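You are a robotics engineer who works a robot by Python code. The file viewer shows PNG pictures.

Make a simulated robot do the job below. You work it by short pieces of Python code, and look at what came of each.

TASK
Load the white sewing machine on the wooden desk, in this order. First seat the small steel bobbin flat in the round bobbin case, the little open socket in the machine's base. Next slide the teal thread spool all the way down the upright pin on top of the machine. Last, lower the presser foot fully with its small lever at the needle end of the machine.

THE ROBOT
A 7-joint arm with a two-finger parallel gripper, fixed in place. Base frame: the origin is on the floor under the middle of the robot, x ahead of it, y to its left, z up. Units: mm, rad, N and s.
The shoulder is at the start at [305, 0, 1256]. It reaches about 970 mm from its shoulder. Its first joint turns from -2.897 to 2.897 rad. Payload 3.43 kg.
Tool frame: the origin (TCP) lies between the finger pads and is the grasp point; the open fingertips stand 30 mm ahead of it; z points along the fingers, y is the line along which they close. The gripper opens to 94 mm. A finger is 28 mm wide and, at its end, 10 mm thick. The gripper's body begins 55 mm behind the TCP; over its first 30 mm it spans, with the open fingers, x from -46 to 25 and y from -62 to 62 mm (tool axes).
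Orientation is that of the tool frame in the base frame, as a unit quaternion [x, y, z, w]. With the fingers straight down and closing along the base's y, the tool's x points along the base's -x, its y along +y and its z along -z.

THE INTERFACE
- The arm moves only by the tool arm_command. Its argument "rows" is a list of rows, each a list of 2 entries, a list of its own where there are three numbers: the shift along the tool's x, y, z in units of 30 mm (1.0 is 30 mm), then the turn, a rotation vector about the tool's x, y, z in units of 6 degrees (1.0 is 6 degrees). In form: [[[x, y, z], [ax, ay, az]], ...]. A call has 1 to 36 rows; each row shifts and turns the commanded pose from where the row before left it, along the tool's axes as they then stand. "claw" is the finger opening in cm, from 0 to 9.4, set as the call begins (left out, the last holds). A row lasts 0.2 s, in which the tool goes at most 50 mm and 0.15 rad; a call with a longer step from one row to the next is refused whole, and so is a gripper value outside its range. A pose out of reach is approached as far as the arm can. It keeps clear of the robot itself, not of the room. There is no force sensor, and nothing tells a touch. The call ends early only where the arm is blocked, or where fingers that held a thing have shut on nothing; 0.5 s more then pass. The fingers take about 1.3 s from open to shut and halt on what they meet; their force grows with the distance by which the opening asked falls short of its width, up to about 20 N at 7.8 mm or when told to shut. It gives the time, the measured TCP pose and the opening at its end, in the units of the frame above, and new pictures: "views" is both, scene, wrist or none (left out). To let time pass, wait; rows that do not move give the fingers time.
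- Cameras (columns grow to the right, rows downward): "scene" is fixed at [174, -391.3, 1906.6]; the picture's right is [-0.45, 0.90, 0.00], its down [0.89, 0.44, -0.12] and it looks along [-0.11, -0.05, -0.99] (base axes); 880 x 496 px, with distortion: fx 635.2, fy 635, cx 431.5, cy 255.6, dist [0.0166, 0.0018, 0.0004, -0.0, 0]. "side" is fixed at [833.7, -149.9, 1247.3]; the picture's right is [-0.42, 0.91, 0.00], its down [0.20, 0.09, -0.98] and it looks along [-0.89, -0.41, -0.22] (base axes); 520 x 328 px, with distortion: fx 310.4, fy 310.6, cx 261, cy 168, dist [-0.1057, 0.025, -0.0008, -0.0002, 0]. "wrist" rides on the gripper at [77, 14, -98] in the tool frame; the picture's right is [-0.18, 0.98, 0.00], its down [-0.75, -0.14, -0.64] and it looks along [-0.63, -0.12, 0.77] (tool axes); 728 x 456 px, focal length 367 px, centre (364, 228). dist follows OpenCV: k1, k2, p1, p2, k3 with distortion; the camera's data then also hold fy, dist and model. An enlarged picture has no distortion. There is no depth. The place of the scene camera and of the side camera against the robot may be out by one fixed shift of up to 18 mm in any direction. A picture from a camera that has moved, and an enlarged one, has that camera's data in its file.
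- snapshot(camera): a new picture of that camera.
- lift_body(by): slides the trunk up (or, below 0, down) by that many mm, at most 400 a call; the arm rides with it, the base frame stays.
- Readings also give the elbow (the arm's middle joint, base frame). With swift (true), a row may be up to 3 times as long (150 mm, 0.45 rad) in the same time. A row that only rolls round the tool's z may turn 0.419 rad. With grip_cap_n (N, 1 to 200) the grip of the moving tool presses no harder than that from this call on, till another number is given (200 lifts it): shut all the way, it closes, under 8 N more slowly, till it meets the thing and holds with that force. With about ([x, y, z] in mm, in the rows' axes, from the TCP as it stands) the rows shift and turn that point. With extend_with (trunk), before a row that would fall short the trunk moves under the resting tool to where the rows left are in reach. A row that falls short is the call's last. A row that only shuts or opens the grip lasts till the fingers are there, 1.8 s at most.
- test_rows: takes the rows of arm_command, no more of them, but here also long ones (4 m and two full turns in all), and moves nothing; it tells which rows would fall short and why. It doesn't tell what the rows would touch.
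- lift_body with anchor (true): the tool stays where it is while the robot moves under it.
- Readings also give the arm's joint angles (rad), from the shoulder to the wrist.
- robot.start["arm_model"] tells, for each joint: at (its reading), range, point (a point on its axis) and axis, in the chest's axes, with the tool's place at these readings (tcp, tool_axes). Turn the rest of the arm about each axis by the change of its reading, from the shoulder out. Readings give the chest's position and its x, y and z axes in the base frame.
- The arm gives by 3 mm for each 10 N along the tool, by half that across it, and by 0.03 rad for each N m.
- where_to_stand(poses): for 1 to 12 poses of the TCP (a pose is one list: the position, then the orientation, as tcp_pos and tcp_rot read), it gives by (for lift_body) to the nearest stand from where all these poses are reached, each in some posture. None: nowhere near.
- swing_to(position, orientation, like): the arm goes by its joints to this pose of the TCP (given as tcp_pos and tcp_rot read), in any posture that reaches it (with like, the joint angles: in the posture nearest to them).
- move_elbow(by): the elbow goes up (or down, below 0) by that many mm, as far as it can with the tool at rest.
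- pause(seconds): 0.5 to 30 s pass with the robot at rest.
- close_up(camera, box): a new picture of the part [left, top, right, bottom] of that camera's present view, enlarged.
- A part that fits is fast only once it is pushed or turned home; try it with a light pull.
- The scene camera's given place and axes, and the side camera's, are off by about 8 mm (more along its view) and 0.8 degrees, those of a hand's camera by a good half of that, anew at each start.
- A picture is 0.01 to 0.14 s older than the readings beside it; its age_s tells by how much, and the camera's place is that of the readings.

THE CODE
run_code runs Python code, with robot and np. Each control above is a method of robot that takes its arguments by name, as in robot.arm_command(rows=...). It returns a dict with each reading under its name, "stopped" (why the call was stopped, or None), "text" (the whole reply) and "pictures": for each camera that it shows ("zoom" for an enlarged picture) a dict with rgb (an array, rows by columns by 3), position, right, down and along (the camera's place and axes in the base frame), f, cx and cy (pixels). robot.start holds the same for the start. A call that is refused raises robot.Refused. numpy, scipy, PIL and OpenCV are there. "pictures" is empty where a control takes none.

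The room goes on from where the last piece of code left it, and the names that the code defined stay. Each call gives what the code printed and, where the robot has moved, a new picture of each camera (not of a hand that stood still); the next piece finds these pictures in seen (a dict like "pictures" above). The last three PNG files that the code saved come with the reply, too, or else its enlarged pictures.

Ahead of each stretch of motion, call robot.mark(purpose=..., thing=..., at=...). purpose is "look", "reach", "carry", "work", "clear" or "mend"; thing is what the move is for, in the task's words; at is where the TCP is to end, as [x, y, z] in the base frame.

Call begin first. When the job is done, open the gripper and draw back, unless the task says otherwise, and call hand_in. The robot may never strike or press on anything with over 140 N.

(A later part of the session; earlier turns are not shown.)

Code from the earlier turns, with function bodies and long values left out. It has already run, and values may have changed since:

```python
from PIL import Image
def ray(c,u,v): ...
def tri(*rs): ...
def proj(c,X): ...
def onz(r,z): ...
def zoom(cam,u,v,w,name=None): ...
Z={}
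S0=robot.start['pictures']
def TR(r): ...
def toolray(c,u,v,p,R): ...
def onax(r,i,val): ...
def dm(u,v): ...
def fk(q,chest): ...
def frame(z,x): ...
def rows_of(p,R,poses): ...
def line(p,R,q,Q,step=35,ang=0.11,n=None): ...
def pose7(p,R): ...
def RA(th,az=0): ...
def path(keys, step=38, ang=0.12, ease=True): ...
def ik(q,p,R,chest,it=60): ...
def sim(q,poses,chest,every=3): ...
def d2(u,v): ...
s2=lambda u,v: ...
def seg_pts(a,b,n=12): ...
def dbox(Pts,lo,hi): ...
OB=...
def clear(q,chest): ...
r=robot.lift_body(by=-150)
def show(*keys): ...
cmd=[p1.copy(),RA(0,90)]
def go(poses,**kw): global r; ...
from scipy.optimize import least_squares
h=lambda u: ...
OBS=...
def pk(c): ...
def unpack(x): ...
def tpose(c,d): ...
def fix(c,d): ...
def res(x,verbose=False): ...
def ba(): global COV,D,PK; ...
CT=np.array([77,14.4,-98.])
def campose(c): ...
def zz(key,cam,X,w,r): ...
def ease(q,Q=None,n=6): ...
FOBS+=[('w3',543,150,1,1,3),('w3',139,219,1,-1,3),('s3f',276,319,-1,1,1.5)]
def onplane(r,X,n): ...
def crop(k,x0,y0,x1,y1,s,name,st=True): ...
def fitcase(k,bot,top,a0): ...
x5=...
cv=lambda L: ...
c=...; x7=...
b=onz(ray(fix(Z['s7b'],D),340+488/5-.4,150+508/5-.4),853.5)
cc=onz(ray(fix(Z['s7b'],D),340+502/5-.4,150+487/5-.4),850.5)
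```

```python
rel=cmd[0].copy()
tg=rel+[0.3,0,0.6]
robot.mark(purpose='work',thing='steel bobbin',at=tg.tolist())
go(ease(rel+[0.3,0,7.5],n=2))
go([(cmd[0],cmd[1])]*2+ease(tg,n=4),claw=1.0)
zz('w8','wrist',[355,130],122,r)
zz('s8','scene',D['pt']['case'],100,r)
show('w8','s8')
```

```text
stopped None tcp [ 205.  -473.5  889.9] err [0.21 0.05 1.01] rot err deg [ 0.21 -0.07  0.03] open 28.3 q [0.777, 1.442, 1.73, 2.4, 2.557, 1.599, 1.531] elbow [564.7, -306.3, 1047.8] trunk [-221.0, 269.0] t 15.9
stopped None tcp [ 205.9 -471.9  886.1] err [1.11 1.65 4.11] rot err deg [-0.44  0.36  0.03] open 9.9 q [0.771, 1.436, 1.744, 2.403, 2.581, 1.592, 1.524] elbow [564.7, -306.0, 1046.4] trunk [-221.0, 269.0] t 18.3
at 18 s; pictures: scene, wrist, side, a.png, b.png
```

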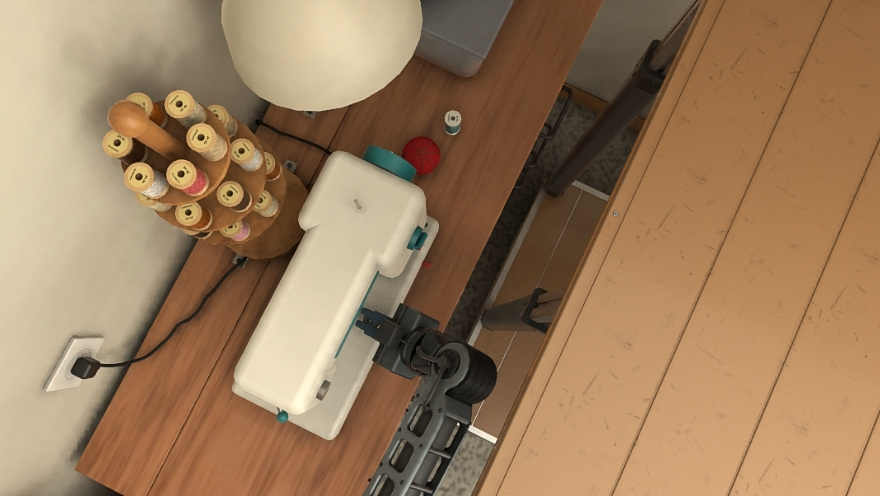

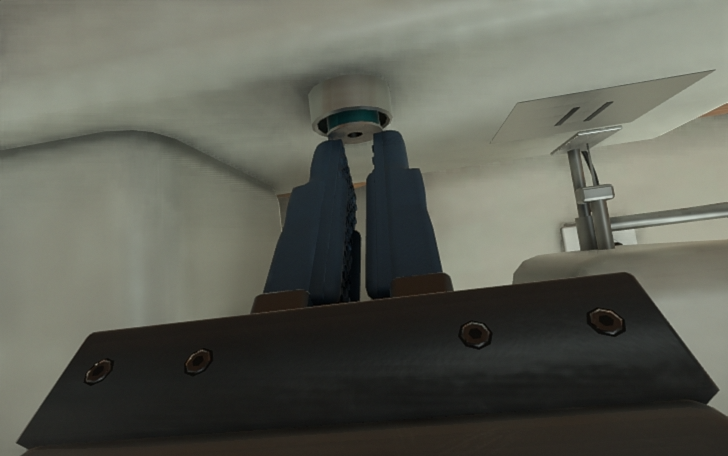

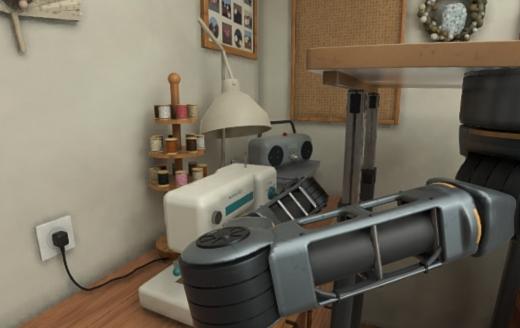

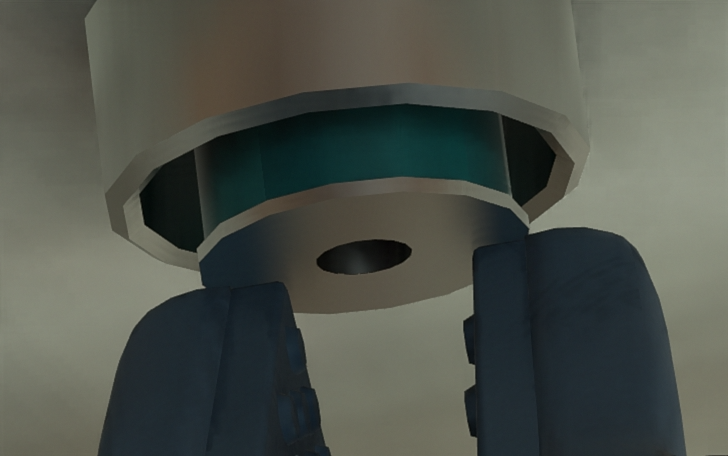

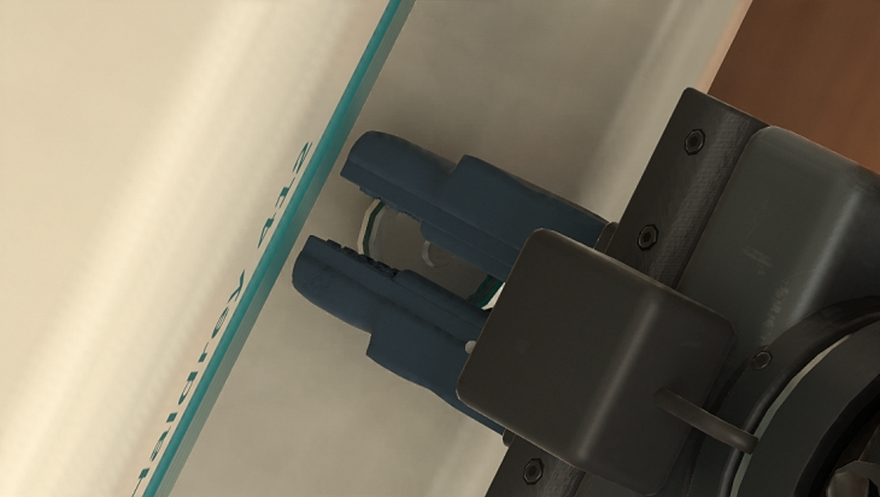

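```python
CH=np.array([306.8,-1.1,1101.0])
sh=np.array([5,3,-5])
OB2={k:(np.array(v[0])+sh,np.array(v[1])+sh) for k,v in OB.items()}
OB2['desk']=([-800,-800,0],[900,-372,778])
def boxpts(lo,hi,n=5):
    g=np.stack(np.meshgrid(*[np.linspace(a,b,n) for a,b in zip(lo,hi)]),-1).reshape(-1,3);return g
def grip_pts(op):
    w=op/2+16
    return np.vstack([boxpts([-14,-w,-55],[14,w,30]),boxpts([-25,-max(w,56),-95],[25,max(w,56),-55]),boxpts([-46,-20,-95],[-20,20,-55]),boxpts([60,-5,-125],[100,35,-85]),boxpts([20,0,-135],[70,20,-110],3)])
def clear2(q,op=50,chest=CH):
    pts,R,_=fk(q,chest)
    G=pts[7]+grip_pts(op)@R.T
    a5=(pts[5]-pts[4])/np.linalg.norm(pts[5]-pts[4])
    parts={'hand':(G,0),'wrist':(seg_pts(pts[5],pts[5]+(pts[7]-pts[5])*0.3),52),'fore':(seg_pts(pts[4]-a5*90,pts[5],25),45),'upper':(seg_pts(pts[1],pts[3],25),60)}
    return sorted([(round(dbox(Pt,*v).min()-rad),n,k) for n,(Pt,rad) in parts.items() for k,v in OB2.items()])[:3]
sp=D['pt']['spool']
for th,az in [(55,-15),(55,-25),(55,-35),(55,-45)]:
    R=RA(th,az);p=sp-R@[-5,0,12];print(th,az,p)
    for q3 in (1.5,1.8,2.1,2.4):
        qq,e=ik([1.65,1.2+(q3-1.5)*0.8,q3,1.7,2.5,1.2,1.4],p,R,CH)
        print('   ',qq,round(e,3),fk(qq,CH)[0][3].round(0),clear2(qq))
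```

```text
55 -15 [-166.78 -506.02  829.45]
    [1.67 1.35 1.74 1.66 2.78 1.46 1.47] 0.0 [ 228. -386. 1008.] [(18, 'fore', 'dial'), (18, 'hand', 'desk'), (27, 'fore', 'pillar')]
    [1.7  1.49 1.88 1.66 2.67 1.39 1.32] 0.0 [ 215. -392. 1058.] [(15, 'fore', 'dial'), (18, 'hand', 'desk'), (19, 'fore', 'pillar')]
    [1.76 1.62 2.02 1.66 2.57 1.32 1.19] 0.0 [ 197. -390. 1104.] [(18, 'hand', 'desk'), (24, 'fore', 'pillar'), (30, 'fore', 'dial')]
    [1.82 1.73 2.17 1.66 2.49 1.23 1.06] 0.0 [ 174. -381. 1146.] [(18, 'hand', 'desk'), (30, 'hand', 'box'), (39, 'upper', 'post')]
55 -25 [-164.7  -506.78  829.45]
    [1.59 1.35 1.75 1.72 2.79 1.3  1.58] 0.0 [ 259. -391. 1007.] [(18, 'fore', 'dial'), (18, 'hand', 'desk'), (27, 'fore', 'arm')]
    [1.63 1.5  1.9  1.72 2.71 1.24 1.41] 0.0 [ 244. -398. 1062.] [(13, 'fore', 'dial'), (18, 'hand', 'desk'), (19, 'fore', 'arm')]
    [1.69 1.63 2.04 1.72 2.64 1.17 1.26] 0.0 [ 224. -397. 1110.] [(18, 'hand', 'desk'), (20, 'fore', 'pillar'), (24, 'fore', 'dial')]
    [1.76 1.75 2.18 1.72 2.59 1.09 1.11] 0.0 [ 199. -387. 1153.] [(18, 'hand', 'desk'), (29, 'hand', 'box'), (38, 'fore', 'dial')]
55 -35 [-162.78 -507.88  829.45]
    [1.52 1.34 1.75 1.75 2.79 1.13 1.72] 0.0 [ 287. -393. 1005.] [(14, 'fore', 'dial'), (18, 'hand', 'desk'), (24, 'fore', 'arm')]
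    [1.56 1.51 1.91 1.75 2.74 1.06 1.52] 0.0 [ 272. -402. 1064.] [(9, 'fore', 'dial'), (15, 'fore', 'arm'), (18, 'fore', 'pillar')]
    [1.62 1.65 2.05 1.75 2.71 0.99 1.34] 0.0 [ 250. -401. 1115.] [(15, 'fore', 'dial'), (16, 'fore', 'pillar'), (18, 'hand', 'desk')]
    [1.7  1.77 2.2  1.75 2.69 0.93 1.17] 0.0 [ 223. -393. 1158.] [(18, 'hand', 'desk'), (24, 'fore', 'dial'), (29, 'fore', 'pillar')]
55 -45 [-161.08 -509.31  829.45]
    [1.46 1.35 1.76 1.76 2.74 0.95 1.87] 0.0 [ 312. -394. 1007.] [(5, 'fore', 'dial'), (18, 'hand', 'desk'), (20, 'fore', 'pillar')]
    [1.5  1.51 1.91 1.76 2.74 0.87 1.65] 0.0 [ 297. -403. 1066.] [(1, 'fore', 'dial'), (12, 'fore', 'arm'), (13, 'fore', 'pillar')]
    [1.57 1.66 2.06 1.76 2.76 0.8  1.43] 0.0 [ 273. -403. 1119.] [(3, 'fore', 'dial'), (11, 'fore', 'pillar'), (18, 'hand', 'desk')]
    [1.64 1.77 2.2  1.76 2.79 0.75 1.24] 0.0 [ 248. -397. 1159.] [(8, 'fore', 'dial'), (18, 'fore', 'pillar'), (18, 'hand', 'desk')]
at 18 s; pictures: none, as the robot has not moved
```

```python
cs_=dict(S0['scene'],cam='scene');cd_=dict(S0['side'],cam='side')
print('dial',tri(ray(fix(Z['dm'],D),h(1152),h(208)),ray(fix(Z['s2'],D),485,468)))
for th,az in [(55,10),(55,0),(50,0),(50,-10),(60,-10)]:
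    R=RA(th,az);p=sp-R@[-5,0,12];print(th,az,p)
    for q3 in (1.5,1.8,2.1,2.4):
        qq,e=ik([1.65,1.2+(q3-1.5)*0.8,q3,1.7,2.5,1.2,1.4],p,R,CH)
        print('   ',qq,round(e,3),fk(qq,CH)[0][3].round(0),clear2(qq))
```

```text
dial (array([  61.71, -459.08,  975.3 ]), [np.float64(1.016557624651352), np.float64(1.0165576246514643)])
55 10 [-172.27 -505.78  829.45]
    [1.87 1.34 1.67 1.41 2.69 1.77 1.26] 0.0 [ 153. -362. 1005.] [(18, 'hand', 'desk'), (18, 'upper', 'post'), (21, 'fore', 'dial')]
    [1.89 1.45 1.82 1.41 2.54 1.7  1.14] 0.0 [ 144. -367. 1043.] [(12, 'upper', 'post'), (18, 'hand', 'desk'), (21, 'hand', 'box')]
    [1.93 1.56 1.96 1.41 2.39 1.62 1.04] 0.0 [ 131. -365. 1082.] [(1, 'upper', 'post'), (18, 'hand', 'desk'), (21, 'hand', 'box')]
    [1.98 1.67 2.12 1.41 2.25 1.52 0.95] 0.0 [ 113. -356. 1120.] [(-15, 'upper', 'post'), (18, 'hand', 'desk'), (21, 'hand', 'box')]
55 0 [-170.06 -505.59  829.45]
    [1.79 1.34 1.71 1.53 2.73 1.66 1.33] 0.0 [ 183. -374. 1006.] [(18, 'fore', 'dial'), (18, 'hand', 'desk'), (28, 'fore', 'pillar')]
    [1.82 1.47 1.85 1.53 2.59 1.59 1.21] 0.0 [ 172. -379. 1049.] [(18, 'hand', 'desk'), (19, 'fore', 'dial'), (21, 'fore', 'pillar')]
    [1.86 1.58 1.99 1.53 2.46 1.51 1.1 ] 0.0 [ 157. -377. 1091.] [(18, 'hand', 'desk'), (25, 'upper', 'post'), (29, 'fore', 'pillar')]
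    [1.92 1.7  2.14 1.53 2.34 1.42 0.99] 0.0 [ 137. -367. 1131.] [(7, 'upper', 'post'), (18, 'hand', 'desk'), (33, 'hand', 'box')]
50 0 [-170.06 -505.88  830.54]
    [1.78 1.35 1.67 1.52 2.64 1.64 1.37] 0.0 [ 185. -376. 1011.] [(14, 'fore', 'dial'), (23, 'hand', 'desk'), (25, 'fore', 'pillar')]
    [1.8  1.47 1.82 1.52 2.5  1.56 1.25] 0.0 [ 176. -381. 1054.] [(18, 'fore', 'dial'), (19, 'fore', 'pillar'), (23, 'hand', 'desk')]
    [1.84 1.59 1.96 1.52 2.38 1.47 1.14] 0.0 [ 162. -379. 1096.] [(23, 'hand', 'desk'), (29, 'hand', 'box'), (30, 'fore', 'pillar')]
    [1.9  1.71 2.12 1.52 2.25 1.36 1.04] 0.0 [ 142. -369. 1139.] [(12, 'upper', 'post'), (23, 'hand', 'desk'), (29, 'hand', 'box')]
50 -10 [-167.91 -506.07  830.54]
    [1.71 1.36 1.7  1.61 2.66 1.51 1.46] 0.0 [ 214. -384. 1013.] [(13, 'fore', 'dial'), (23, 'fore', 'pillar'), (23, 'hand', 'desk')]
    [1.73 1.49 1.84 1.61 2.54 1.44 1.33] 0.0 [ 203. -390. 1060.] [(16, 'fore', 'dial'), (17, 'fore', 'pillar'), (23, 'hand', 'desk')]
    [1.78 1.62 1.98 1.61 2.44 1.35 1.21] 0.0 [ 187. -387. 1105.] [(23, 'hand', 'desk'), (26, 'fore', 'pillar'), (31, 'hand', 'box')]
    [1.84 1.74 2.14 1.61 2.34 1.24 1.1 ] 0.0 [ 166. -377. 1149.] [(23, 'hand', 'desk'), (31, 'hand', 'box'), (32, 'upper', 'post')]
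60 -10 [-167.82 -505.59  828.33]
    [1.71 1.34 1.76 1.63 2.86 1.55 1.38] 0.0 [ 212. -381. 1002.] [(6, 'hand', 'desk'), (22, 'fore', 'dial'), (30, 'fore', 'pillar')]
    [1.75 1.47 1.9  1.63 2.74 1.5  1.24] 0.0 [ 197. -387. 1050.] [(6, 'hand', 'desk'), (17, 'fore', 'dial'), (21, 'fore', 'pillar')]
    [1.8  1.59 2.04 1.63 2.63 1.43 1.11] 0.0 [ 179. -385. 1093.] [(6, 'hand', 'desk'), (25, 'fore', 'pillar'), (31, 'hand', 'box')]
    [1.87 1.71 2.18 1.63 2.53 1.35 0.98] 0.0 [ 156. -375. 1134.] [(6, 'hand', 'desk'), (24, 'upper', 'post'), (31, 'hand', 'box')]
at 18 s; pictures: none, as the robot has not moved
```

```python
OB2['dial']=(np.array([38,-478,955]),np.array([82,-455,997]))
def check(ps,q=None,op=55,every=2,chest=None):
    q=np.array(r['joint angles']) if q is None else q;chest=CH if chest is None else chest
    for i,(p,R) in enumerate(ps):
        q,e=ik(q,p,R,chest)
        if i%every==0 or i==len(ps)-1: print(i,p.round(0),q,round(e,2),fk(q,chest)[0][3].round(0),clear2(q,op,chest)[:2])
    return q
Rs=RA(52,-15);gs=sp-Rs@[-5,0,12];pre=gs+[10,30,60];print(gs,pre)
KA=[[*cmd[0],45,0],[203,-455,912,44,-5],[165,-410,960,38,-45],[60,-392,1000,35,-72],[-70,-405,985,40,-58],[-135,-450,935,48,-30],[*pre,52,-15]]
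KB=[[*cmd[0],45,0],[203,-452,915,45,-2],[175,-440,1020,42,-15],[70,-480,1100,42,-25],[-70,-480,1080,46,-25],[-135,-475,990,50,-20],[*pre,52,-15]]
for K in (KA,KB):
    ps=path(K);check(ps);print(len(ps),robot.test_rows(rows=rows_of(*cmd,ps+[(gs,Rs)]))['text'])
```

```text
[-166.82 -506.18  830.11] [-156.82 -476.18  890.11]
0 [ 204. -464.  898.] [0.76 1.46 1.71 2.43 2.52 1.58 1.55] 0.0 [ 568. -304. 1053.] [(14, 'hand', 'arm'), (33, 'hand', 'base')]
2 [ 197. -438.  930.] [0.69 1.53 1.62 2.51 2.36 1.44 1.73] 0.0 [ 592. -286. 1083.] [(16, 'hand', 'arm'), (29, 'hand', 'pillar')]
4 [ 187. -424.  944.] [0.64 1.57 1.58 2.51 2.22 1.26 1.94] 0.0 [ 606. -271. 1102.] [(24, 'hand', 'arm'), (45, 'hand', 'pillar')]
6 [ 171. -413.  955.] [0.62 1.62 1.55 2.49 2.06 1.11 2.19] 0.0 [ 610. -265. 1123.] [(31, 'hand', 'arm'), (48, 'hand', 'pillar')]
8 [ 145. -403.  973.] [0.65 1.67 1.51 2.44 1.85 1.01 2.44] 0.0 [ 600. -274. 1147.] [(29, 'hand', 'pillar'), (39, 'hand', 'arm')]
10 [ 100. -395.  993.] [0.76 1.72 1.47 2.35 1.66 0.97 2.68] 0.0 [ 567. -303. 1165.] [(12, 'hand', 'dial'), (29, 'hand', 'pillar')]
12 [  28. -393.  999.] [0.96 1.74 1.48 2.27 1.68 0.97 2.61] 0.0 [ 500. -348. 1174.] [(18, 'hand', 'dial'), (31, 'hand', 'pillar')]
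14 [ -44. -400.  990.] [1.17 1.74 1.54 2.19 1.9  1.   2.28] 0.0 [ 426. -380. 1173.] [(11, 'wrist', 'post'), (18, 'fore', 'post')]
16 [ -96. -416.  974.] [1.33 1.71 1.6  2.12 2.15 1.12 1.95] 0.0 [ 361. -397. 1157.] [(10, 'wrist', 'post'), (13, 'fore', 'post')]
18 [-122. -437.  951.] [1.45 1.66 1.66 2.04 2.33 1.27 1.7 ] 0.0 [ 314. -404. 1135.] [(22, 'fore', 'post'), (40, 'wrist', 'post')]
20 [-144. -459.  921.] [1.57 1.6  1.72 1.92 2.47 1.41 1.5 ] 0.0 [ 266. -403. 1109.] [(36, 'fore', 'post'), (41, 'fore', 'arm')]
22 [-157. -476.  890.] [1.67 1.55 1.77 1.8  2.55 1.51 1.38] 0.0 [ 229. -397. 1085.] [(27, 'fore', 'pillar'), (30, 'fore', 'arm')]
23 every row is in reach
0 [ 204. -462.  896.] [0.77 1.45 1.72 2.44 2.54 1.61 1.52] 0.0 [ 565. -306. 1049.] [(17, 'hand', 'arm'), (31, 'hand', 'base')]
2 [ 195. -444.  964.] [0.75 1.55 1.52 2.5  2.31 1.59 1.61] 0.0 [ 572. -305. 1095.] [(15, 'hand', 'arm'), (23, 'hand', 'pillar')]
4 [ 168. -441. 1031.] [0.78 1.64 1.33 2.45 2.06 1.52 1.77] 0.0 [ 564. -309. 1140.] [(12, 'hand', 'arm'), (17, 'hand', 'pillar')]
6 [ 121. -465. 1080.] [0.89 1.7  1.25 2.3  1.95 1.48 1.9 ] 0.0 [ 527. -332. 1169.] [(2, 'hand', 'pillar'), (5, 'hand', 'arm')]
8 [  56. -480. 1100.] [1.06 1.75 1.26 2.16 1.94 1.48 1.9 ] 0.0 [ 467. -362. 1187.] [(21, 'hand', 'pillar'), (23, 'hand', 'pin')]
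10 [ -16. -480. 1092.] [1.24 1.77 1.34 2.06 2.03 1.48 1.82] 0.0 [ 398. -384. 1191.] [(14, 'hand', 'pillar'), (20, 'wrist', 'post')]
12 [ -85. -480. 1071.] [1.41 1.76 1.43 1.97 2.15 1.48 1.73] 0.0 [ 332. -396. 1183.] [(28, 'hand', 'wheel'), (36, 'fore', 'post')]
14 [-126. -476. 1012.] [1.53 1.69 1.56 1.92 2.31 1.5  1.59] 0.0 [ 283. -401. 1152.] [(40, 'fore', 'post'), (58, 'hand', 'wheel')]
16 [-149. -475.  944.] [1.62 1.61 1.68 1.86 2.46 1.52 1.47] 0.0 [ 248. -401. 1112.] [(45, 'fore', 'arm'), (45, 'fore', 'pillar')]
18 [-157. -476.  890.] [1.66 1.53 1.75 1.8  2.56 1.52 1.39] 0.0 [ 230. -397. 1080.] [(26, 'fore', 'pillar'), (28, 'fore', 'arm')]
19 every row is in reach
at 18 s; pictures: scene, wrist, side
```

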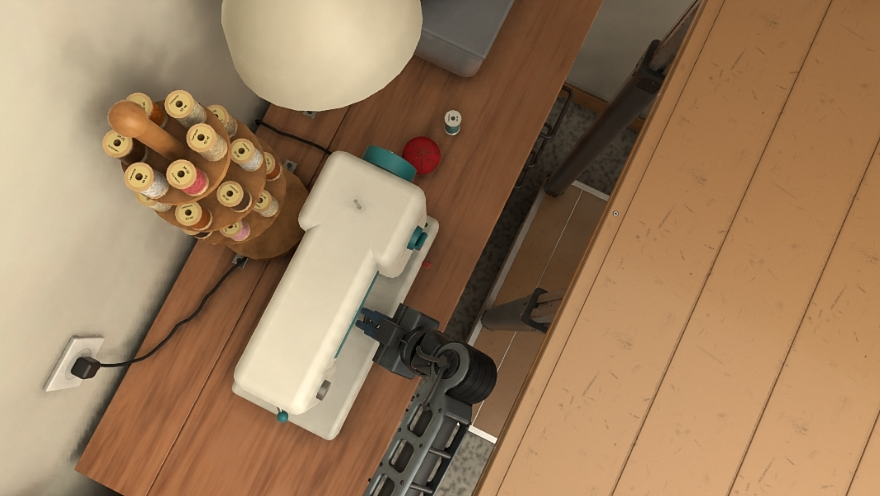

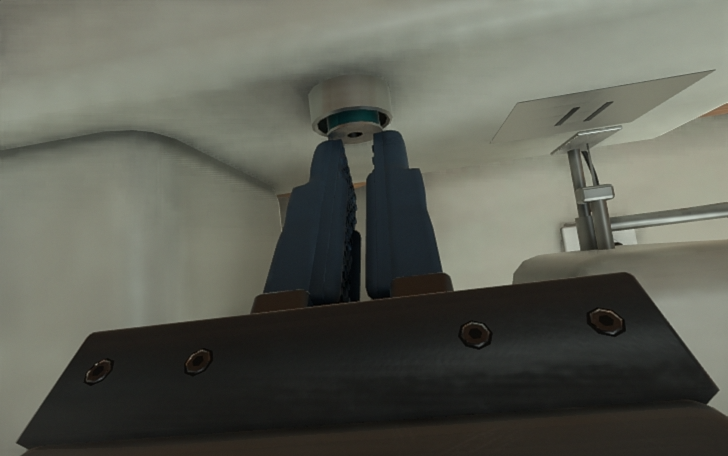

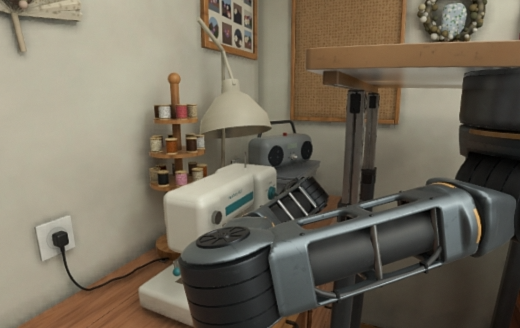

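```python
top=[40,-468,1108,36,-28]
K1=[[*cmd[0],45,0],[204,-458,908,45,-1],[192,-428,990,38,-12],[135,-440,1080,35,-24],top]
K2=[top,[-70,-475,1080,42,-26],[-135,-476,990,49,-20],[*pre,52,-15]]
ps1=path(K1);ps2=path(K2)
q=check(ps1,op=10,every=1);q=check(ps2,q,every=1)
print(robot.test_rows(rows=rows_of(*cmd,ps1+ps2+[(gs,Rs)]))['text'])
```

```text
0 [ 204. -464.  898.] [0.77 1.45 1.71 2.43 2.54 1.62 1.52] 0.0 [ 565. -307. 1050.] [(16, 'hand', 'arm'), (32, 'hand', 'base')]
1 [ 202. -447.  930.] [0.76 1.5  1.62 2.49 2.42 1.63 1.55] 0.0 [ 569. -306. 1072.] [(16, 'hand', 'arm'), (55, 'hand', 'pillar')]
2 [ 197. -433.  964.] [0.75 1.55 1.5  2.51 2.22 1.59 1.63] 0.0 [ 575. -302. 1098.] [(30, 'hand', 'arm'), (50, 'hand', 'pillar')]
3 [ 189. -428. 1000.] [0.74 1.61 1.38 2.48 2.05 1.56 1.74] 0.0 [ 575. -301. 1124.] [(33, 'hand', 'arm'), (44, 'hand', 'pillar')]
4 [ 174. -431. 1033.] [0.77 1.65 1.29 2.42 1.92 1.53 1.83] 0.0 [ 567. -306. 1146.] [(30, 'hand', 'arm'), (31, 'hand', 'pillar')]
5 [ 154. -436. 1064.] [0.82 1.69 1.23 2.35 1.82 1.52 1.9 ] 0.0 [ 551. -316. 1165.] [(19, 'hand', 'pillar'), (25, 'hand', 'arm')]
6 [ 125. -442. 1086.] [0.89 1.73 1.2  2.28 1.78 1.52 1.95] 0.0 [ 526. -331. 1180.] [(19, 'hand', 'pillar'), (28, 'hand', 'arm')]
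7 [  92. -452. 1100.] [0.97 1.76 1.2  2.2  1.77 1.51 1.97] 0.0 [ 496. -346. 1190.] [(22, 'hand', 'pillar'), (27, 'wrist', 'post')]
8 [  58. -462. 1107.] [1.06 1.78 1.22 2.13 1.78 1.5  1.98] 0.0 [ 464. -360. 1197.] [(27, 'hand', 'pillar'), (27, 'wrist', 'post')]
9 [  40. -468. 1108.] [1.1  1.78 1.24 2.09 1.8  1.5  1.97] 0.0 [ 448. -366. 1199.] [(29, 'hand', 'pillar'), (31, 'wrist', 'post')]
0 [  22. -469. 1107.] [1.15 1.79 1.26 2.07 1.83 1.5  1.95] 0.0 [ 431. -372. 1201.] [(28, 'hand', 'pillar'), (30, 'wrist', 'post')]
1 [ -14. -472. 1101.] [1.24 1.79 1.3  2.02 1.89 1.49 1.9 ] 0.0 [ 398. -381. 1202.] [(22, 'hand', 'pillar'), (28, 'wrist', 'post')]
2 [ -49. -474. 1090.] [1.32 1.79 1.36 1.98 1.96 1.48 1.84] 0.0 [ 365. -389. 1199.] [(22, 'hand', 'pillar'), (33, 'wrist', 'post')]
3 [ -81. -475. 1072.] [1.4  1.78 1.42 1.95 2.05 1.47 1.77] 0.0 [ 334. -394. 1191.] [(27, 'hand', 'wheel'), (39, 'fore', 'post')]
4 [-106. -476. 1045.] [1.47 1.75 1.49 1.93 2.16 1.47 1.68] 0.0 [ 307. -398. 1178.] [(41, 'fore', 'post'), (41, 'hand', 'wheel')]
5 [-125. -476. 1014.] [1.53 1.72 1.56 1.91 2.26 1.48 1.6 ] 0.0 [ 284. -400. 1161.] [(42, 'fore', 'post'), (57, 'hand', 'wheel')]
6 [-139. -476.  980.] [1.58 1.67 1.63 1.88 2.36 1.49 1.52] 0.0 [ 264. -401. 1141.] [(44, 'fore', 'post'), (58, 'hand', 'box')]
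7 [-149. -476.  945.] [1.62 1.63 1.69 1.85 2.44 1.5  1.46] 0.0 [ 247. -400. 1120.] [(46, 'fore', 'post'), (46, 'hand', 'box')]
8 [-155. -476.  908.] [1.65 1.58 1.75 1.82 2.51 1.51 1.4 ] 0.0 [ 234. -399. 1098.] [(32, 'fore', 'pillar'), (36, 'fore', 'arm')]
9 [-157. -476.  890.] [1.67 1.55 1.77 1.8  2.54 1.51 1.38] 0.0 [ 229. -397. 1087.] [(27, 'fore', 'pillar'), (31, 'fore', 'arm')]
every row is in reach
at 18 s; pictures: scene, wrist, side
```

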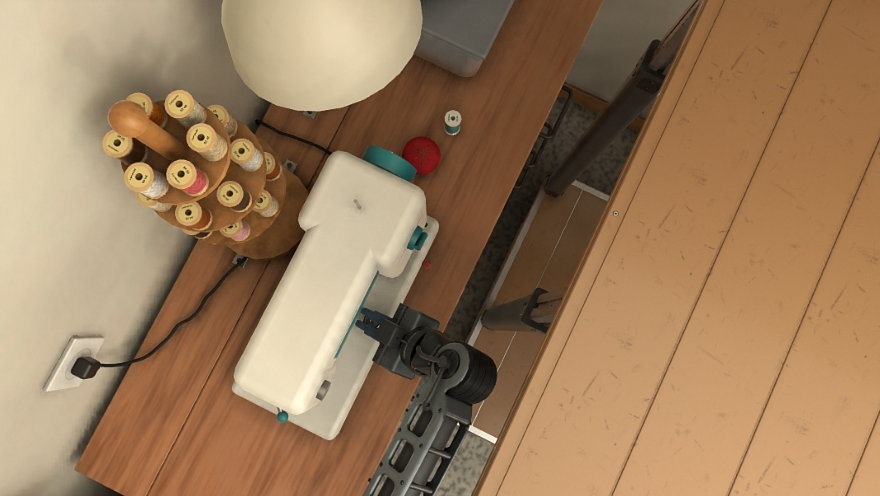

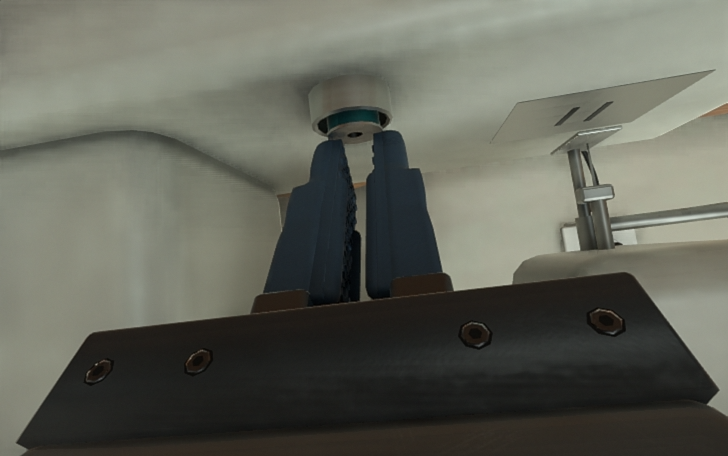

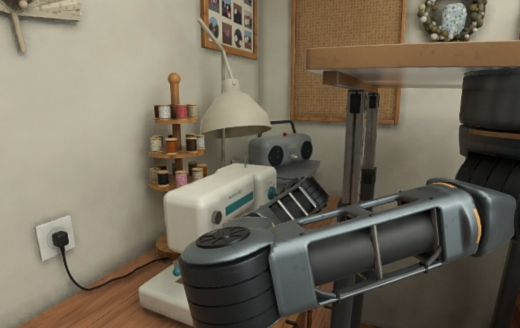

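```python
st=cmd[0]+[0,0,8]
ps1=[(st,RA(45))]+path([[*st,45,0],[204,-458,914,45,-1]]+K1[2:])
robot.mark(purpose='reach',thing='teal thread spool',at=gs.tolist())
go(ps1)
zz('w9','wrist',D['pt']['pintop']-[0,0,22],220,r)
zz('s9','scene',cmd[0]+[0,-30,0],147,r)
zz('s9c','scene',D['pt']['case'],100,r)
print(Z['w9']['pose'][0])
show('w9','s9','s9c')
```

```text
stopped None tcp [  40.5 -469.3 1108.1] err [ 0.5 -1.3  0.1] rot err deg [ 0.22 -0.18 -0.18] open 9.9 q [1.107, 1.78, 1.241, 2.084, 1.798, 1.503, 1.981] elbow [449.0, -365.6, 1199.6] trunk [-221.0, 269.0] t 21.0
[  39.98 -469.94 1108.5 ]
at 21 s; pictures: scene, wrist, side, a.png, b.png, c.png
```

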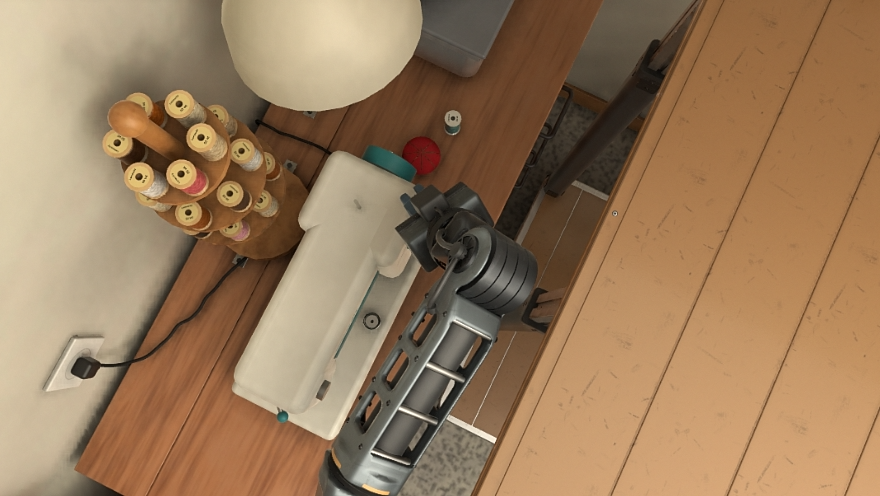

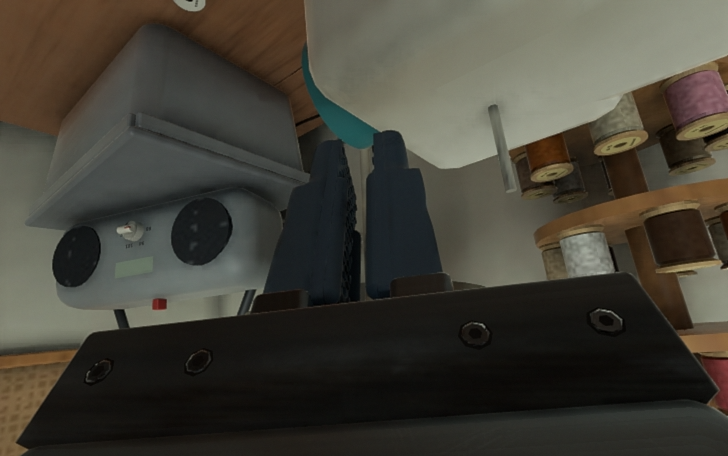

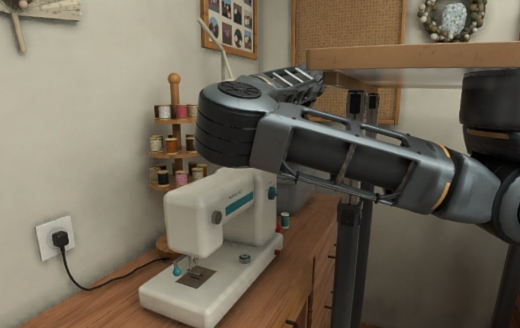

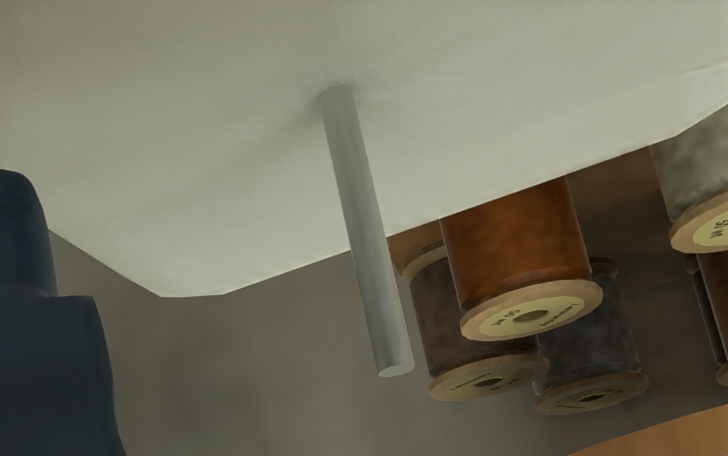

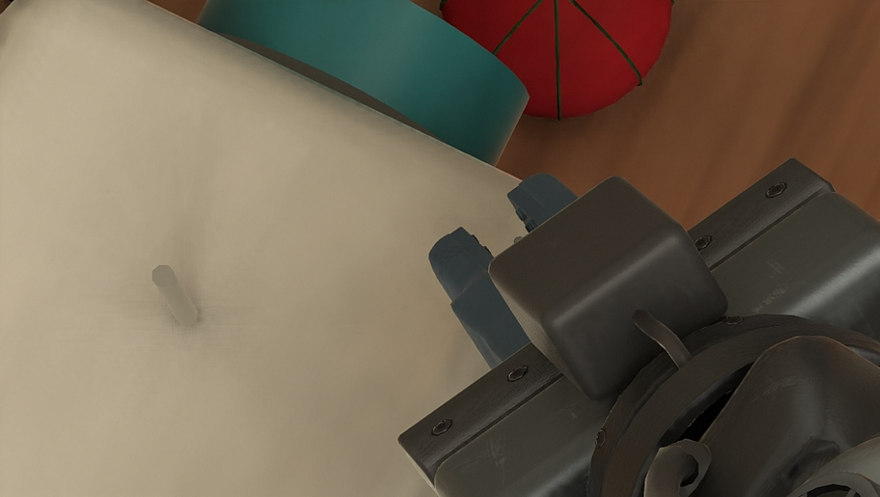

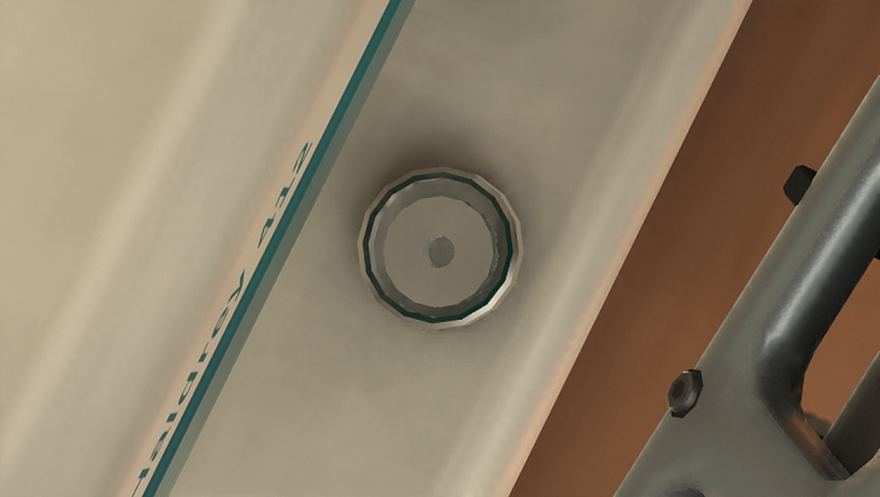

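```python
zz('w9s','wrist',[190,30],122,r)
zz('d9c','side',D['pt']['case'],60,r)
OBS['pintop']+=[('w9',395.5,370.5),('s9',162.5,276)]
OBS['pinbot']+=[('w9',335,93,1.5),('s9',187,316)]
FOBS+=[('s9',462,226,-1,1,1.5),('s9',507,195,-1,-1,1.5)]
OBS['plB']+=[('w5m',358,116)]
ba()
sp=D['pt']['spool'];gs=sp-Rs@[-5,0,12];pre=gs+[10,36,45];print(gs,pre)
ps2=path([top,[-70,-475,1080,42,-26],[-135,-474,990,49,-20],[*pre,52,-15]])
q=check(ps2+line(pre,Rs,gs,Rs,n=3),every=1)
show('w9s','d9c')
```

```text
knob dm [1.33 0.61]
cost 23.316272599634914 dof 95
scene [-0.18  2.35  3.24 -0.45 -0.04  0.4 ]
side [ 0.61  0.86 11.06  0.05 -0.24  0.04]
wrist [ 0.82  1.46  4.53  0.12 -0.31 -0.3 ]
shift [-3.39  0.2  -9.32]
fg [-0.15  0.91 -0.14]
[  40.  -469.9 1108.5] [ 0.01  0.04  0.05 -0.   -0.01  0.02]
[ 203.7 -473.7  892.9] [ 0.23  0.35 -0.65  0.03  0.02  0.02]
[ 252.8 -357.9 1280.9] [ 0.11  0.02  0.11 -0.01  0.   -0.01]
[ 252.8 -356.4 1131.7] [-0.15 -0.41  0.16 -0.05  0.01 -0.01]
[ 350.7 -440.2  914.8] [-0.75  0.04  0.33  0.    0.04 -0.  ]
[ 352.9 -479.8  875.7] [ 0.57 -0.03  0.05  0.   -0.01 -0.01]
bob [ 354.68 -491.16  850.69] [0.43 0.61 0.56]
case [ 204.27 -484.83  850.11] [0.59 0.67 0.75]
plA [ 354.71 -521.2   839.73] [0.51 0.69 0.61]
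plB [ 274.52 -521.    839.7 ] [0.42 0.63 0.6 ]
plC [ 354.76 -581.05  839.78] [0.51 0.91 0.63]
lab [ 268.67 -495.85  999.97] [0.47 0.64 0.97]
knob [ 314.53 -485.32  994.59] [0.51 0.59 0.92]
spool [-168.63 -517.53  828.04] [1.91 1.45 2.17]
pintop [  68.85 -551.31 1089.11] [0.64 0.68 0.72]
pinbot [  68.86 -551.3  1043.86] [0.64 0.68 0.78]
ball [ 392.97 -538.03  897.39] [0.57 0.69 0.8 ]
[-165.39 -505.42  831.49] [-155.39 -469.42  876.49]
0 [  23. -469. 1107.] [1.15 1.79 1.26 2.07 1.83 1.5  1.95] 0.0 [ 432. -372. 1200.] [(28, 'hand', 'pillar'), (30, 'wrist', 'post')]
1 [ -11. -472. 1102.] [1.23 1.79 1.3  2.03 1.88 1.49 1.91] 0.0 [ 401. -381. 1201.] [(23, 'hand', 'pillar'), (29, 'wrist', 'post')]
2 [ -44. -474. 1092.] [1.31 1.79 1.35 1.99 1.95 1.48 1.85] 0.0 [ 370. -388. 1198.] [(19, 'hand', 'pillar'), (32, 'wrist', 'post')]
3 [ -75. -475. 1077.] [1.38 1.78 1.4  1.96 2.03 1.47 1.79] 0.0 [ 340. -393. 1193.] [(29, 'hand', 'wheel'), (39, 'fore', 'post')]
4 [-100. -475. 1054.] [1.45 1.76 1.47 1.94 2.13 1.47 1.71] 0.0 [ 314. -397. 1182.] [(35, 'hand', 'wheel'), (40, 'fore', 'post')]
5 [-119. -475. 1026.] [1.51 1.73 1.54 1.92 2.23 1.48 1.62] 0.0 [ 291. -400. 1167.] [(41, 'fore', 'post'), (52, 'hand', 'wheel')]
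6 [-134. -474.  994.] [1.56 1.69 1.6  1.9  2.32 1.49 1.55] 0.0 [ 271. -401. 1149.] [(42, 'fore', 'post'), (66, 'hand', 'wheel')]
7 [-143. -473.  961.] [1.6  1.65 1.66 1.88 2.4  1.5  1.49] 0.0 [ 256. -401. 1130.] [(43, 'fore', 'post'), (52, 'hand', 'box')]
8 [-151. -472.  928.] [1.63 1.6  1.72 1.85 2.47 1.51 1.43] 0.0 [ 242. -400. 1110.] [(41, 'fore', 'pillar'), (43, 'fore', 'arm')]
9 [-155. -470.  894.] [1.66 1.56 1.77 1.82 2.54 1.51 1.38] 0.0 [ 231. -398. 1089.] [(29, 'fore', 'pillar'), (32, 'fore', 'arm')]
10 [-155. -469.  876.] [1.67 1.53 1.79 1.81 2.57 1.51 1.36] 0.0 [ 228. -397. 1078.] [(26, 'fore', 'pillar'), (28, 'fore', 'arm')]
11 [-159. -481.  861.] [1.68 1.51 1.81 1.76 2.59 1.48 1.36] 0.0 [ 226. -396. 1070.] [(23, 'fore', 'pillar'), (26, 'fore', 'arm')]
12 [-162. -493.  846.] [1.68 1.49 1.82 1.71 2.6  1.44 1.37] 0.0 [ 223. -395. 1062.] [(20, 'fore', 'dial'), (21, 'fore', 'pillar')]
13 [-165. -505.  831.] [1.69 1.47 1.84 1.66 2.62 1.4  1.38] 0.0 [ 220. -393. 1053.] [(13, 'fore', 'dial'), (18, 'fore', 'pillar')]
at 21 s; pictures: a.png, b.png
```

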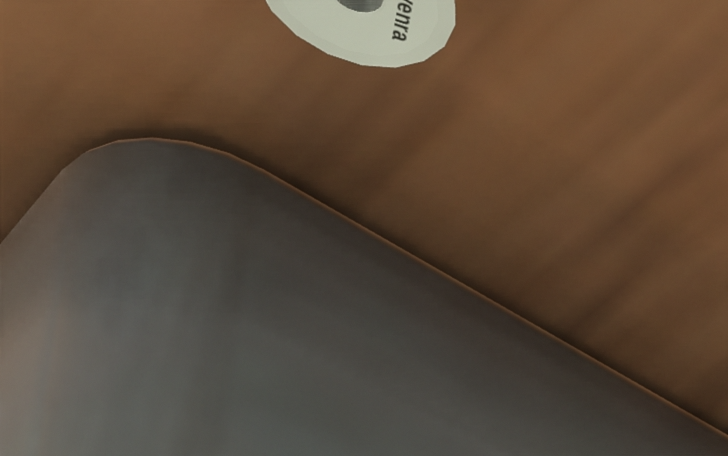

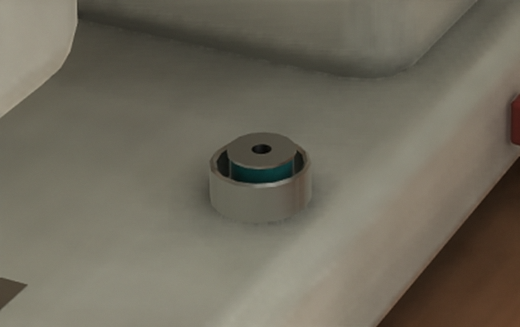

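```python
robot.mark(purpose='reach',thing='teal thread spool',at=gs.tolist())
go(ps2,claw=5.4)
zz('w10','wrist',sp-[0,0,20],300,r)
zz('s10','scene',sp+[0,20,0],147,r)
zz('d10','side',[55,-450,980],130,r)
print(Z['w10']['pose'][0])
show('w10','s10','d10')
```

```text
stopped None tcp [-153.7 -468.7  877.2] err [1.69 0.72 0.71] rot err deg [-0.13  0.13 -0.34] open 53.9 q [1.667, 1.518, 1.792, 1.813, 2.587, 1.515, 1.358] elbow [228.3, -395.0, 1078.3] trunk [-221.0, 269.0] t 23.6
[-156.35 -469.14  877.38]
at 24 s; pictures: scene, wrist, side, a.png, b.png, c.png
```

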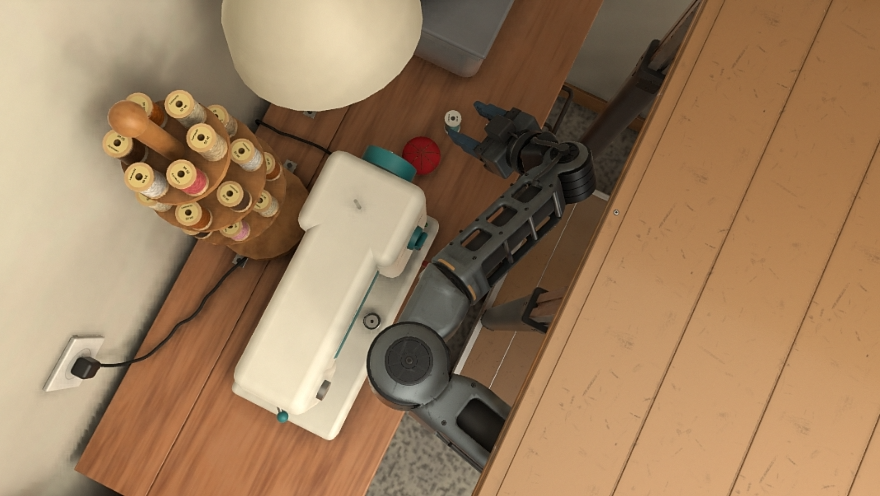

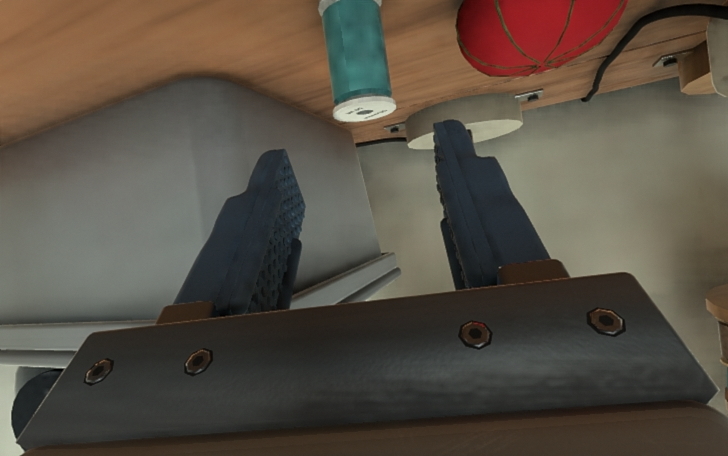

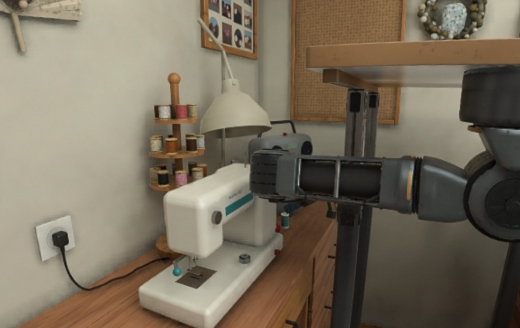

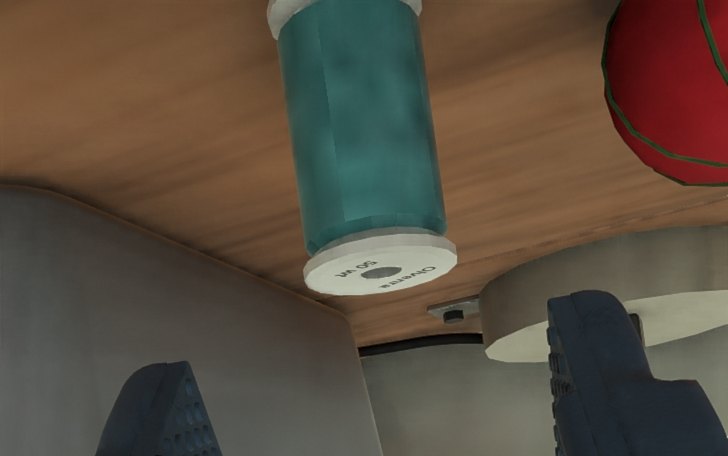

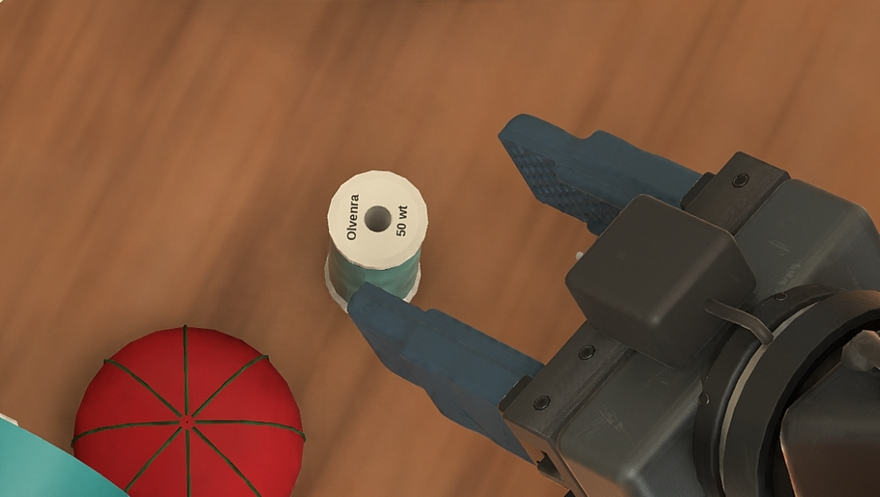

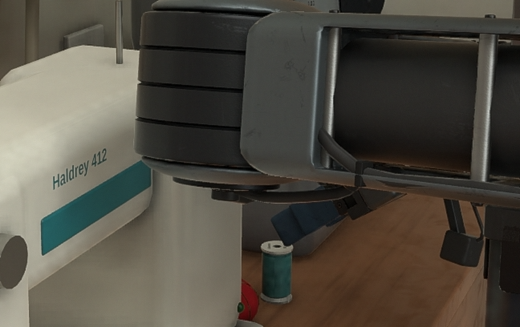

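```python
OBS['spool']+=[('w10',381,273),('s10',377.5,218.5),('d10',276,245)]
FOBS+=[('s10',498,137,-1,-1,1.5),('s10',365,281,-1,1,1.5),('w10',548,299,1,1,3),('w10',188,360,1,-1,3)]
ba()
c=fix(cs_,D)
for u,v in [(428,263),(445,246),(470,222),(410,297)]: print(onz(ray(c,u,v),1050))
q=np.array(r['joint angles']);print(fk(q,CH)[0][3:6])
sp=D['pt']['spool'];gs=sp-Rs@[-5,0,12]
q2,_=ik(q,gs,Rs,CH);print(fk(q2,CH)[0][3:6])
c=fix(Z['d10'],D);p,R=tpose(Z['w10'],D);cam=p+R@CT;print(cam,onax(ray(c,470,267),0,cam[0]))
print('spool bottom',onax(ray(fix(Z['ds'],D),258,550-327),0,sp[0]))
```

```text
knob dm [1.34 0.59]
cost 26.367661742878212 dof 109
scene [-0.04  2.12  2.1  -0.44 -0.02  0.41]
side [ 0.35  1.53 10.74  0.17 -0.19  0.02]
wrist [ 0.77  1.5   4.48  0.12 -0.29 -0.3 ]
shift [ -3.06  -0.08 -10.14]
fg [-0.15  0.91 -0.15]
[-156.3 -469.1  877.4] [ 0.13 -0.12 -0.22  0.01 -0.   -0.01]
[  40.  -469.9 1108.5] [-0.05  0.09  0.27 -0.01 -0.01  0.01]
[ 203.7 -473.7  892.9] [ 0.22  0.34 -0.64  0.02  0.02  0.02]
[ 252.8 -357.9 1280.9] [ 0.13 -0.03  0.07 -0.01  0.01 -0.01]
[ 252.8 -356.4 1131.7] [-0.16 -0.39  0.14 -0.05  0.01 -0.01]
[ 350.7 -440.2  914.8] [-0.78  0.11  0.37  0.01  0.06 -0.01]
[ 352.9 -479.8  875.7] [ 0.53  0.01  0.07 -0.   -0.01 -0.01]
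bob [ 354.63 -491.06  850.74] [0.43 0.6  0.55]
case [ 204.19 -484.71  850.25] [0.5  0.6  0.71]
plA [ 354.65 -521.07  839.8 ] [0.5  0.67 0.6 ]
plB [ 274.47 -520.88  839.78] [0.42 0.62 0.59]
plC [ 354.72 -580.84  839.86] [0.51 0.89 0.62]
lab [ 268.66 -495.81  999.95] [0.47 0.64 0.97]
knob [ 314.55 -485.31  994.47] [0.5  0.59 0.91]
spool [-168.2  -517.23  830.13] [0.7  0.83 0.75]
pintop [  68.8  -551.21 1089.4 ] [0.55 0.56 0.63]
pinbot [  68.8  -551.2  1044.16] [0.55 0.56 0.67]
ball [ 392.96 -537.97  897.29] [0.55 0.68 0.79]
[  96.49 -433.99 1050.  ]
[  65.92 -423.58 1050.  ]
[  21.85 -407.57 1050.  ]
[ 147.74 -435.52 1050.  ]
[[ 228.86 -396.67 1072.57]
 [ 111.13 -394.44 1045.5 ]
 [-111.94 -311.72  996.66]]
[[ 221.44 -393.06 1051.85]
 [ 105.73 -404.8  1019.11]
 [-123.14 -349.14  959.88]]
[-109.26 -352.93  876.4 ] [-109.26 -331.32  862.16]
spool bottom [-168.2  -516.36  778.42]
at 24 s; pictures: none, as the robot has not moved
```

```python
cmd[0]=tpose(Z['w10'],D)[0].copy()
robot.mark(purpose='reach',thing='teal thread spool',at=gs.tolist())
go(ease(gs,n=6))
zz('w11','wrist',sp-[0,0,20],320,r)
zz('s11','scene',sp,100,r)
zz('d11','side',sp-[0,0,20],60,r)
print(Z['w11']['pose'][0])
show('w11','s11','d11')
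```

```text
stopped None tcp [-162.8 -505.3  832.4] err [ 2.16 -0.17 -1.18] rot err deg [ 0.06  0.14 -0.26] open 53.9 q [1.682, 1.466, 1.843, 1.67, 2.637, 1.393, 1.379] elbow [224.6, -392.4, 1057.5] trunk [-221.0, 269.0] t 25.1
[-163.26 -505.54  832.08]
at 25 s; pictures: scene, wrist, side, a.png, b.png, c.png
```

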